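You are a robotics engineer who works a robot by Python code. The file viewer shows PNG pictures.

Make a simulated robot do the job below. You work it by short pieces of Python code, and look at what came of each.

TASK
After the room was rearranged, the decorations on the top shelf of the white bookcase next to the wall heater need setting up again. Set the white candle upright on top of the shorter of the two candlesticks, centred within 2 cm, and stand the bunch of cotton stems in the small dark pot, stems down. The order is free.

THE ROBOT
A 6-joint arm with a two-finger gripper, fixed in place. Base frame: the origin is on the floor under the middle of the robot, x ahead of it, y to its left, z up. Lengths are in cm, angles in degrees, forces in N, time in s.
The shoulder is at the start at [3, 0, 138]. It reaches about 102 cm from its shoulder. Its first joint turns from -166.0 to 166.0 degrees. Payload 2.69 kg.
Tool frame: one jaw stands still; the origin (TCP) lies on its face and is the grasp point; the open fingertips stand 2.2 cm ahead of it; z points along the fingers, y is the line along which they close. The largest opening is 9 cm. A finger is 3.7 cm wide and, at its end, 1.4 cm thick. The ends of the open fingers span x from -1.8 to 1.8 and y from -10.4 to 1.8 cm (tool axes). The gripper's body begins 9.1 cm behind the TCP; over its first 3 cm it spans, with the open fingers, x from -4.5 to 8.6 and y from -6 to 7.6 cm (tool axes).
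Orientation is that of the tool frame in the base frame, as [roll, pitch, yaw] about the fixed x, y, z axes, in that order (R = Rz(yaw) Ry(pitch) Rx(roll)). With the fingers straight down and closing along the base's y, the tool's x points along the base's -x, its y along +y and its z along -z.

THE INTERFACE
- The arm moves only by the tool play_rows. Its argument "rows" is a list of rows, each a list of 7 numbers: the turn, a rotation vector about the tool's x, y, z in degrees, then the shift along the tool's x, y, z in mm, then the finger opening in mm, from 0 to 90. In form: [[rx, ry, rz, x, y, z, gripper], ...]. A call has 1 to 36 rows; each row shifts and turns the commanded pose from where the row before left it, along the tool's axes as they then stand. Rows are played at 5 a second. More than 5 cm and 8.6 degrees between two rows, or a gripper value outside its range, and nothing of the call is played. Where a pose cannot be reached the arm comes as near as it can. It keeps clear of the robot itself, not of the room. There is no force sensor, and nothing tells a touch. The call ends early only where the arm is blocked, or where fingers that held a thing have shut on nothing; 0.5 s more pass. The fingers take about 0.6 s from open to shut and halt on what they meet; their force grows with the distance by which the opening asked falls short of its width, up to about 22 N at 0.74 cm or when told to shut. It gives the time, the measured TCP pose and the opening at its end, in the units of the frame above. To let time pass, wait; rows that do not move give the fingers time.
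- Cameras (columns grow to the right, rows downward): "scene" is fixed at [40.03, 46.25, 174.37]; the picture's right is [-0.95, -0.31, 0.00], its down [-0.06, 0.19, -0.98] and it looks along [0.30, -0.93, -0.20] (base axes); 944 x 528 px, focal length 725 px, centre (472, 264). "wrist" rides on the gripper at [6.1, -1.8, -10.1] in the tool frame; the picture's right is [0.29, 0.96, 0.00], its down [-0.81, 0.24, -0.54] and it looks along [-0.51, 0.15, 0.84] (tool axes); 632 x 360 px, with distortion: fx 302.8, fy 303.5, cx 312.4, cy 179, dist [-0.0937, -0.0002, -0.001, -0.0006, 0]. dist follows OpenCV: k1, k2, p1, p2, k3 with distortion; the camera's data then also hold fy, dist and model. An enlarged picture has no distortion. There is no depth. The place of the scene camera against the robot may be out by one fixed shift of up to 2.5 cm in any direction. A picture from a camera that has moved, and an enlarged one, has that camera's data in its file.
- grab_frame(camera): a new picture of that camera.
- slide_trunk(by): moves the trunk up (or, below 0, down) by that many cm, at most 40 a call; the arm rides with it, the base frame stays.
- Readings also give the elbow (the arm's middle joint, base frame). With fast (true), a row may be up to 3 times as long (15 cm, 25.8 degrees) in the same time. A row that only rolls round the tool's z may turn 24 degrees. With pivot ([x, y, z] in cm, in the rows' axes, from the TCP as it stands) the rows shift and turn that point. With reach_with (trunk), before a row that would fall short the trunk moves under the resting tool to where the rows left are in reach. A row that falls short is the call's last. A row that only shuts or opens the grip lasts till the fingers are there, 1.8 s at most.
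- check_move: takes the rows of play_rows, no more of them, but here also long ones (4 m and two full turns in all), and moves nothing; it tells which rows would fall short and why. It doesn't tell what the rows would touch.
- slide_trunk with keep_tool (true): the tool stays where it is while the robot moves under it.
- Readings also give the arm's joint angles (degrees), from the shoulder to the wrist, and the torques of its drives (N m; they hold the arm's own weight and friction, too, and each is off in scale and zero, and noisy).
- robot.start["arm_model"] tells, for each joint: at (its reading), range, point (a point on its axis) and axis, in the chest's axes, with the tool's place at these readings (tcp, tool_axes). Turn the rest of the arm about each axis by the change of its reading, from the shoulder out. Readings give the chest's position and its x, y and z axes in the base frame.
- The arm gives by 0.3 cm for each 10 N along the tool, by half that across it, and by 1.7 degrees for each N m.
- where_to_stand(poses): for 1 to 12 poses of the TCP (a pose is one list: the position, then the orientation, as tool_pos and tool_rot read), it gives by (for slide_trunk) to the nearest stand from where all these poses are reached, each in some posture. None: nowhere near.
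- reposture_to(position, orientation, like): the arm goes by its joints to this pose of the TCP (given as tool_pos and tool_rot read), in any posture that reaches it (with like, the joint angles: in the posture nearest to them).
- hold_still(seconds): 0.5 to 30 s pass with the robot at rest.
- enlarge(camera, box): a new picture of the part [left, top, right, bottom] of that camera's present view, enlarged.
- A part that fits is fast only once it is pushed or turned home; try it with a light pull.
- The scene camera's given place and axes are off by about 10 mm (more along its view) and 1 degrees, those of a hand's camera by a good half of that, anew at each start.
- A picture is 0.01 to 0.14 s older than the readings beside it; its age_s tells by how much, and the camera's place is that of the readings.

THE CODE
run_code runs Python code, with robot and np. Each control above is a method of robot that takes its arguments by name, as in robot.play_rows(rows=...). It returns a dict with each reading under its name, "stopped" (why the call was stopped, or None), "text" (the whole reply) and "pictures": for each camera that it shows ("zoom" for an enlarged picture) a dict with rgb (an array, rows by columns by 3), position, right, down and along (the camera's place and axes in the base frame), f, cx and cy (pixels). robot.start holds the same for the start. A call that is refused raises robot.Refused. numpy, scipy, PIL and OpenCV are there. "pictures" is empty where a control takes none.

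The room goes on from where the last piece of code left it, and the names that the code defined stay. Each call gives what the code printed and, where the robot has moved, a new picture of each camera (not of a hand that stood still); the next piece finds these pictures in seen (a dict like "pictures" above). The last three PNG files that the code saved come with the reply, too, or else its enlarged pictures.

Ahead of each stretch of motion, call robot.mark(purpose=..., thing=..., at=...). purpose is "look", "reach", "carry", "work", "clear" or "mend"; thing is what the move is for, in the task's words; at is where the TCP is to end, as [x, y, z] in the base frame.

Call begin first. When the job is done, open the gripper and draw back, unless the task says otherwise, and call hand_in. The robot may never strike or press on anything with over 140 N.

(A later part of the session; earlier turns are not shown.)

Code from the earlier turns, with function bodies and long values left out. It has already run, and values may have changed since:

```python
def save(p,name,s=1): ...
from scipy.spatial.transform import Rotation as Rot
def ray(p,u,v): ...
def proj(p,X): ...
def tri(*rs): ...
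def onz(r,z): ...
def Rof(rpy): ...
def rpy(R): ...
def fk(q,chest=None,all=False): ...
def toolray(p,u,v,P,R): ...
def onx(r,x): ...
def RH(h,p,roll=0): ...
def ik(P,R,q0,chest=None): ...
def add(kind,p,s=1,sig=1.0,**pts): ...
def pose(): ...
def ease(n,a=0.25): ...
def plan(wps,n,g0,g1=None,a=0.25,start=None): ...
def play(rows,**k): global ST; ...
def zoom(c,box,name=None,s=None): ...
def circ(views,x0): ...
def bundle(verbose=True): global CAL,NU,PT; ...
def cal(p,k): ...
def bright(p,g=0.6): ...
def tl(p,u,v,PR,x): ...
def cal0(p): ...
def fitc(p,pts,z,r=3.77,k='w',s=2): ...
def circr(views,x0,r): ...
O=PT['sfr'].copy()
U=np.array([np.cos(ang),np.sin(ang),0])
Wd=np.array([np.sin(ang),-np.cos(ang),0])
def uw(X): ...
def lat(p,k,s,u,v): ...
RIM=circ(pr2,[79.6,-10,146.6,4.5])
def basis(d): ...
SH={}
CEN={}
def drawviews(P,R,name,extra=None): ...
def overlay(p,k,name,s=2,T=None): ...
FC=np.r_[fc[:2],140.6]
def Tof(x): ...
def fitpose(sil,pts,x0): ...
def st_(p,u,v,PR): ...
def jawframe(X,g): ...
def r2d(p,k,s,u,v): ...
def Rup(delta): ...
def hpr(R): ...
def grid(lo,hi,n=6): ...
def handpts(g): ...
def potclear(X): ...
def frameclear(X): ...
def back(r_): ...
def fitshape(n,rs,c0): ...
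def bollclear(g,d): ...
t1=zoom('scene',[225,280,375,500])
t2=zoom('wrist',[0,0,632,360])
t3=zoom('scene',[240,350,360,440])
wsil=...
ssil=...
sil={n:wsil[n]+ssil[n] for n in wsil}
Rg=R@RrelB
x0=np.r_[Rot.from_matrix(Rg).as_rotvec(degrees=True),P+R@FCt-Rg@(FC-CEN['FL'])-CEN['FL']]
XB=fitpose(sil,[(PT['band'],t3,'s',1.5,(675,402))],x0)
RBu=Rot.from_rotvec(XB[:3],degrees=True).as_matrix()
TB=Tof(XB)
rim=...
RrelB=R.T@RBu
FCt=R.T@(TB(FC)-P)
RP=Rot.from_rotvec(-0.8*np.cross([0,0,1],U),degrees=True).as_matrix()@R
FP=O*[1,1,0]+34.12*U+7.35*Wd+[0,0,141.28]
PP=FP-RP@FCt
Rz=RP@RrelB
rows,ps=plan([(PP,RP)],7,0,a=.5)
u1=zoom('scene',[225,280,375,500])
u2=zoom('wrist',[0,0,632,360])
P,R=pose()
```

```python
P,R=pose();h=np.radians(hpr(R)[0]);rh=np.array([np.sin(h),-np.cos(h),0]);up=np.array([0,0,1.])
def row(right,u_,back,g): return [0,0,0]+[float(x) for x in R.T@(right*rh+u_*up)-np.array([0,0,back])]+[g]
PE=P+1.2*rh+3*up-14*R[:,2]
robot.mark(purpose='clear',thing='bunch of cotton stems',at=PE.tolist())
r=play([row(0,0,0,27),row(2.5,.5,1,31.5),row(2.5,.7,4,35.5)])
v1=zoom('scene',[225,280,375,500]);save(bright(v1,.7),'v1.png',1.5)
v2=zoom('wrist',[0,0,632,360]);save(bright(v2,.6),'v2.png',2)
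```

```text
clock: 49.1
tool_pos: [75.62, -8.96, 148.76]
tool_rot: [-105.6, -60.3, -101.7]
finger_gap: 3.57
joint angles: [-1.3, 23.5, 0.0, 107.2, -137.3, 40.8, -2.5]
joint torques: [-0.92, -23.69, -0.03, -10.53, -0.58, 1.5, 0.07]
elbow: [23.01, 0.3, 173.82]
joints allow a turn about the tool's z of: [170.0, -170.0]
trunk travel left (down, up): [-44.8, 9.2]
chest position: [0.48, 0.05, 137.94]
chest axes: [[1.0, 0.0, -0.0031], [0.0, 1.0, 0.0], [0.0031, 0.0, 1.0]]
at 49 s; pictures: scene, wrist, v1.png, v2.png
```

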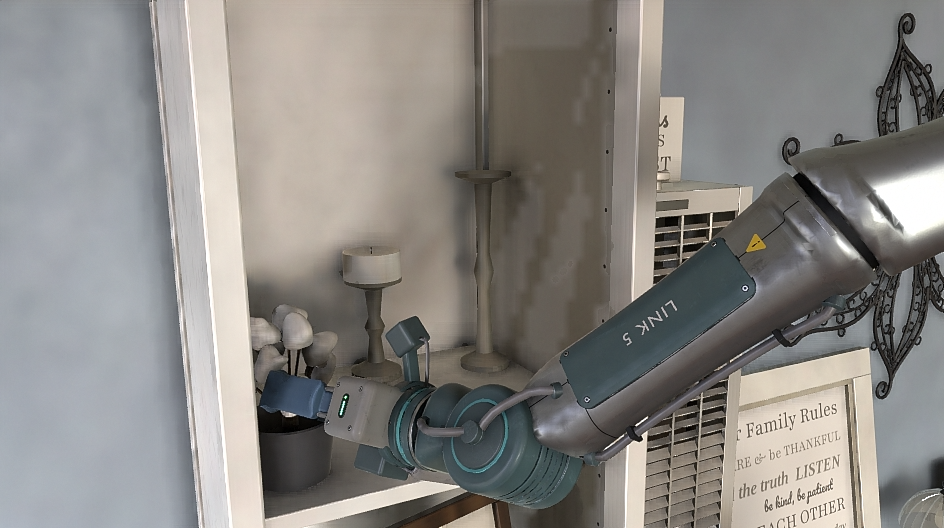

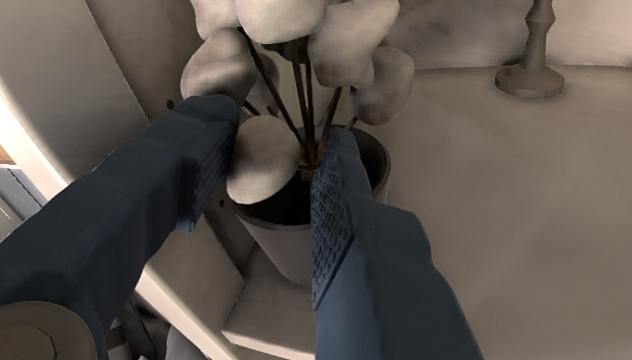

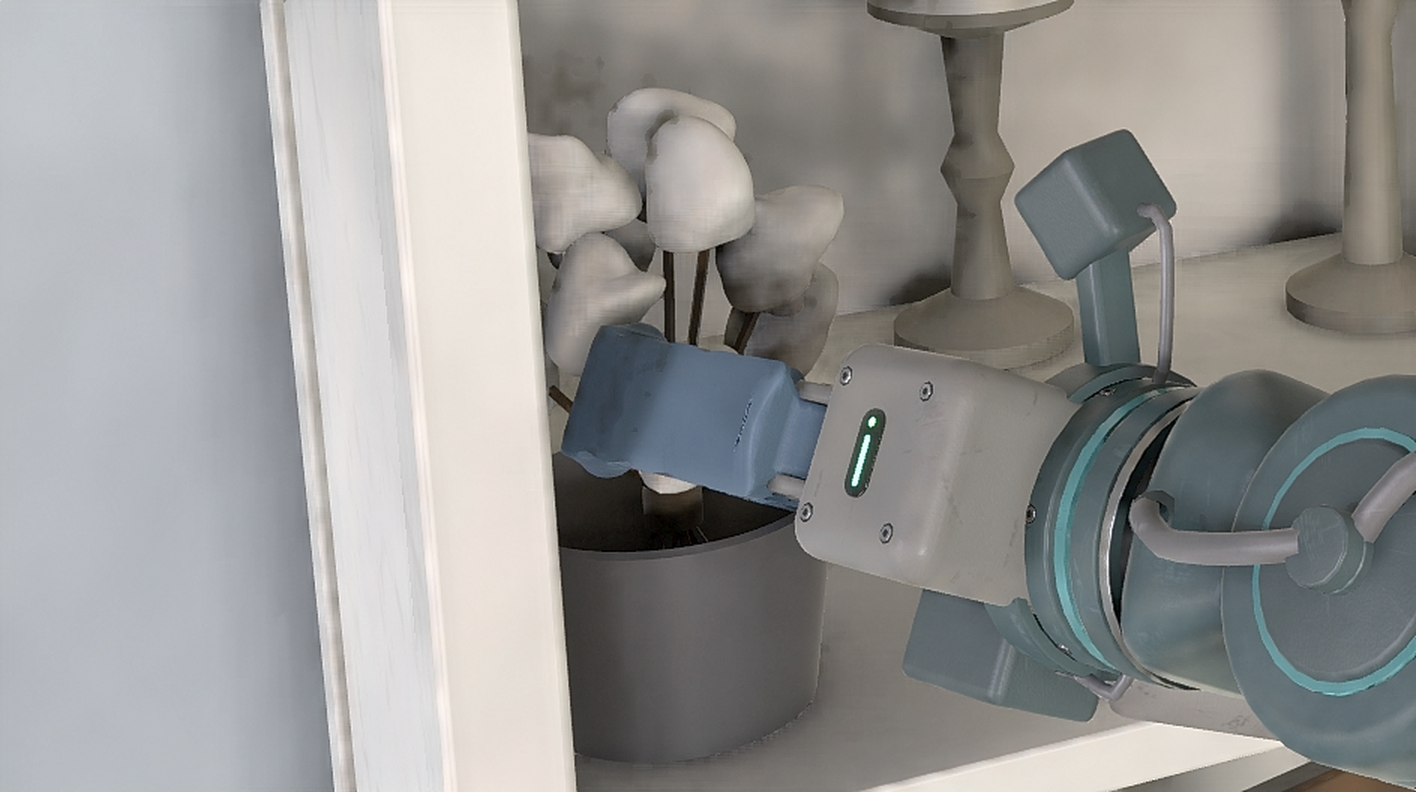

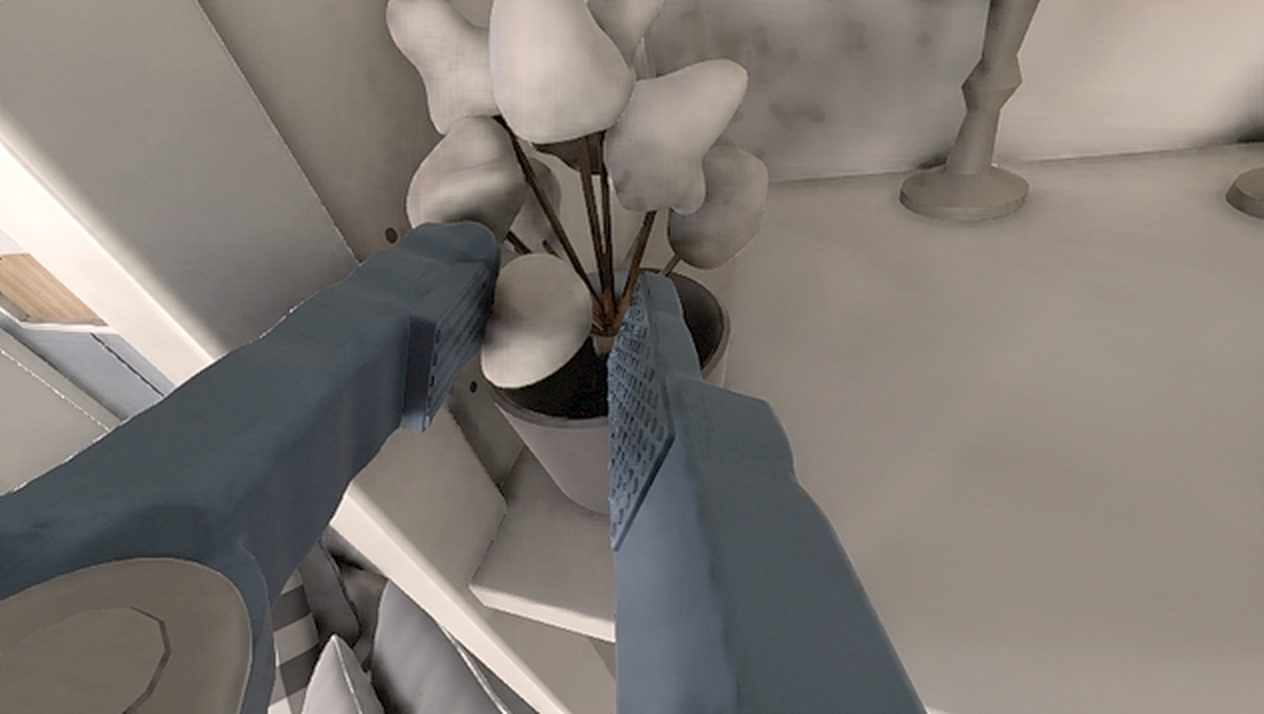

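```python
P,R=pose();PE=P-15*R[:,2]+1.0*rh+3*up
rows,ps=plan([(P-4*R[:,2]+0.3*up,R),(PE,R)],12,39,a=.6)
for rw,(p_,r_) in zip(rows,ps):
    b=-(p_-P)@R[:,2];rw[6]=float(np.interp(b,[0,0.5,1,3,7,14],[35.5,35.5,39,42.5,52,90]))
    H={k:v@r_.T+p_ for k,v in handpts(rw[6]/10).items()}
    print(round(b,1),round(rw[6]),round(frameclear(H['jaw']),2),round(potclear(H['fix']),2))
c=robot.check_move(rows=rows);print(c['text'])
if 'every row' in c['text']:
    robot.mark(purpose='clear',thing='bunch of cotton stems',at=PE.tolist())
    r=play(rows)
    x1=zoom('scene',[225,230,520,505]);save(bright(x1,.8),'x1.png',1.5)
    x2=zoom('wrist',[0,0,632,360]);save(bright(x2,.7),'x2.png',2)
    x3=zoom('scene',[290,210,470,320],'x3.png')
```

```text
0.3 36 0.49 0.2
1.0 39 0.41 0.25
2.2 41 0.61 0.32
3.8 44 0.87 1.54
5.7 49 2.06 3.43
7.8 56 4.09 5.57
9.9 68 6.23 7.73
11.8 78 8.13 9.66
13.3 86 9.0 11.27
14.5 90 9.0 12.48
15.2 90 9.0 13.24
15.4 90 9.0 13.49
every row is in reach
clock: 51.7
tool_pos: [61.71, -3.5, 153.77]
tool_rot: [-105.7, -60.5, -101.3]
finger_gap: 8.97
joint angles: [-9.9, 3.4, 0.0, 126.9, -126.9, 45.2, -9.3]
joint torques: [-1.17, -14.92, -0.02, -10.45, -0.65, 1.38, 0.1]
elbow: [9.25, 0.97, 178.1]
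joints allow a turn about the tool's z of: [180.0, -160.0]
trunk travel left (down, up): [-44.8, 9.2]
chest position: [0.34, -0.01, 137.86]
chest axes: [[1.0, 0.0, -0.0019], [0.0, 1.0, -0.0002], [0.0019, 0.0002, 1.0]]
at 52 s; pictures: scene, wrist, x1.png, x2.png, x3.png
```

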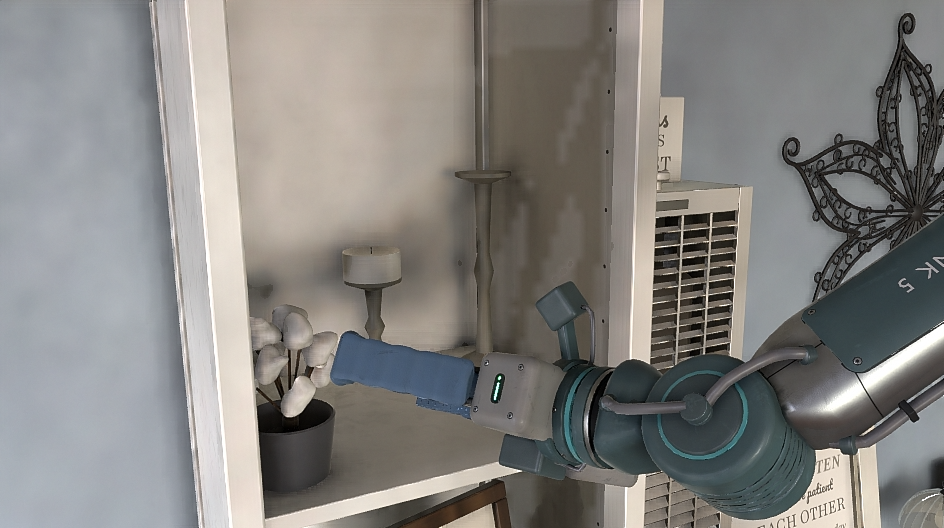

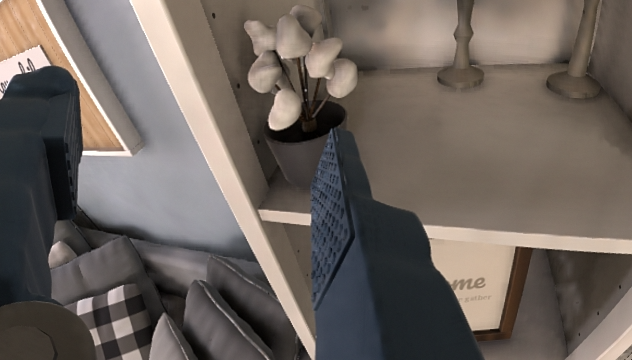

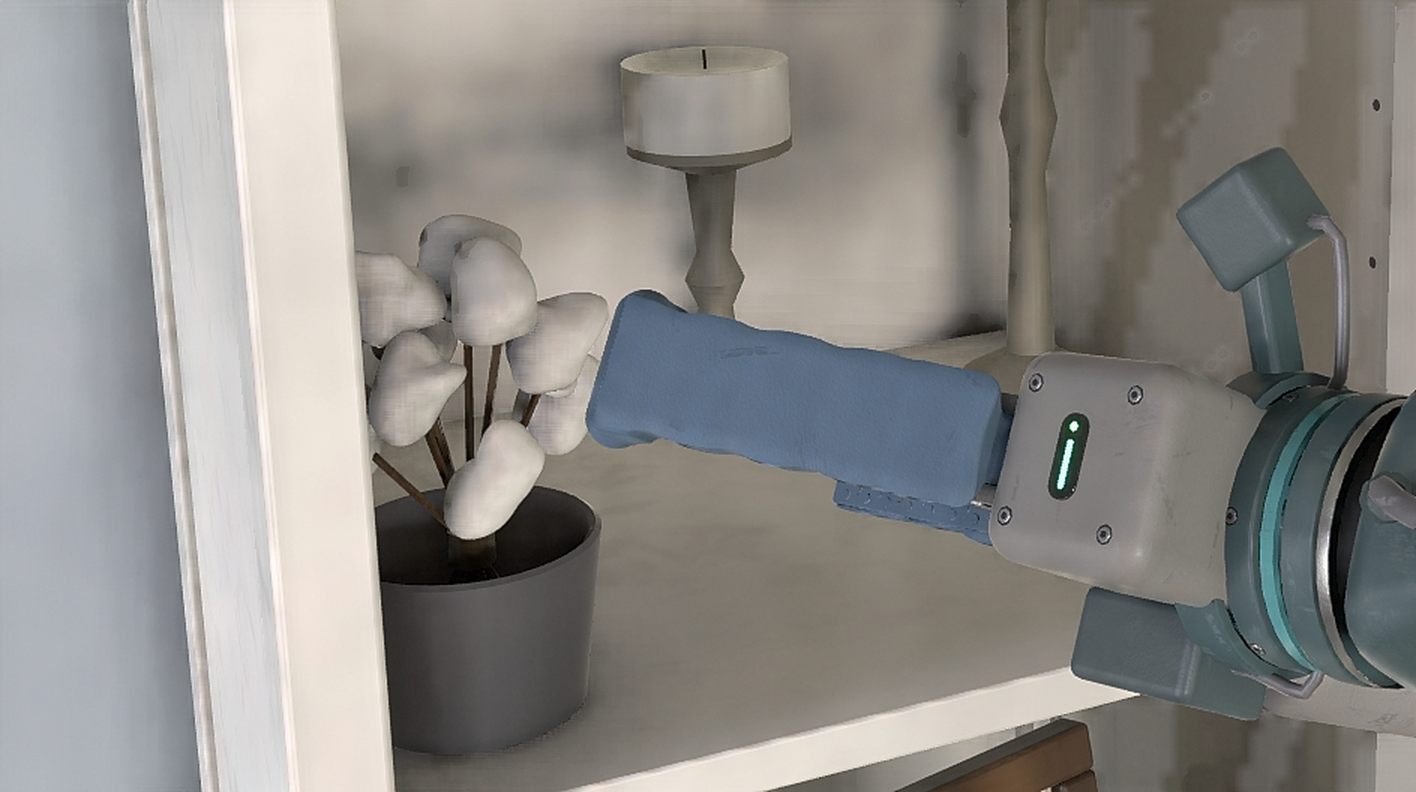

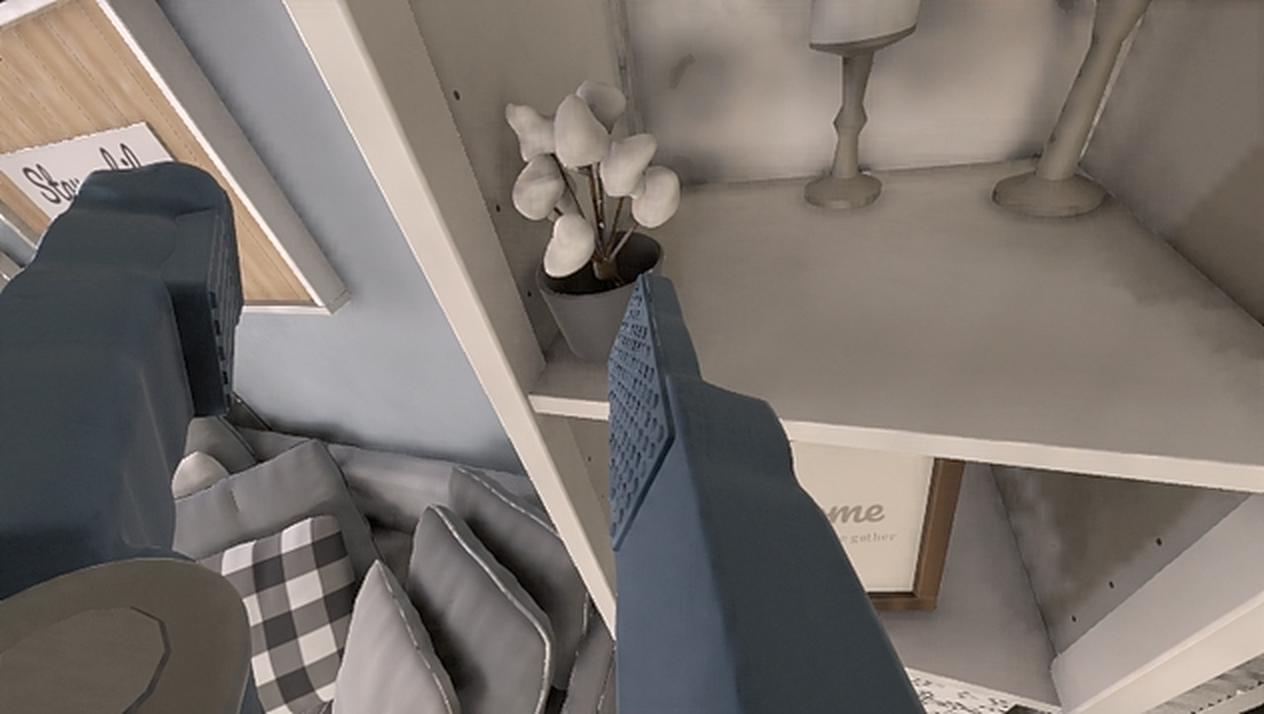

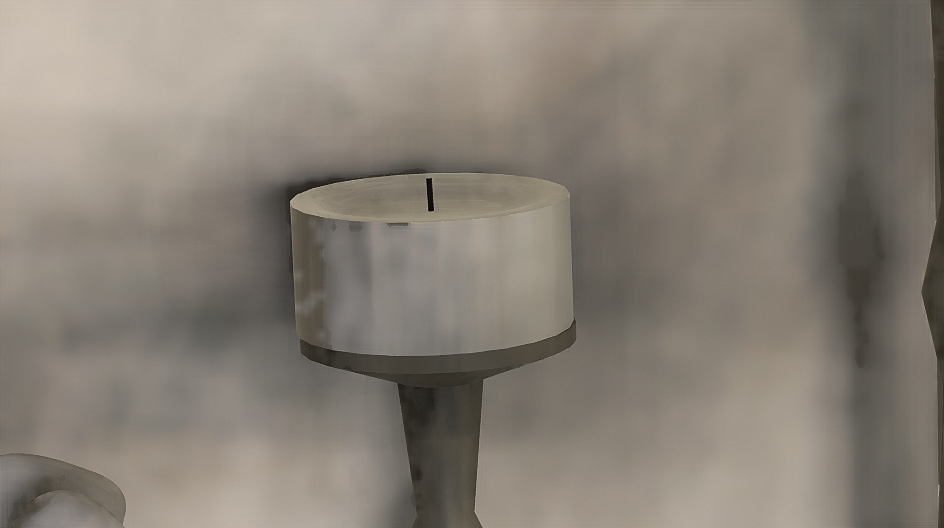

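Request:
hand_in()

```text
Handed in.
```

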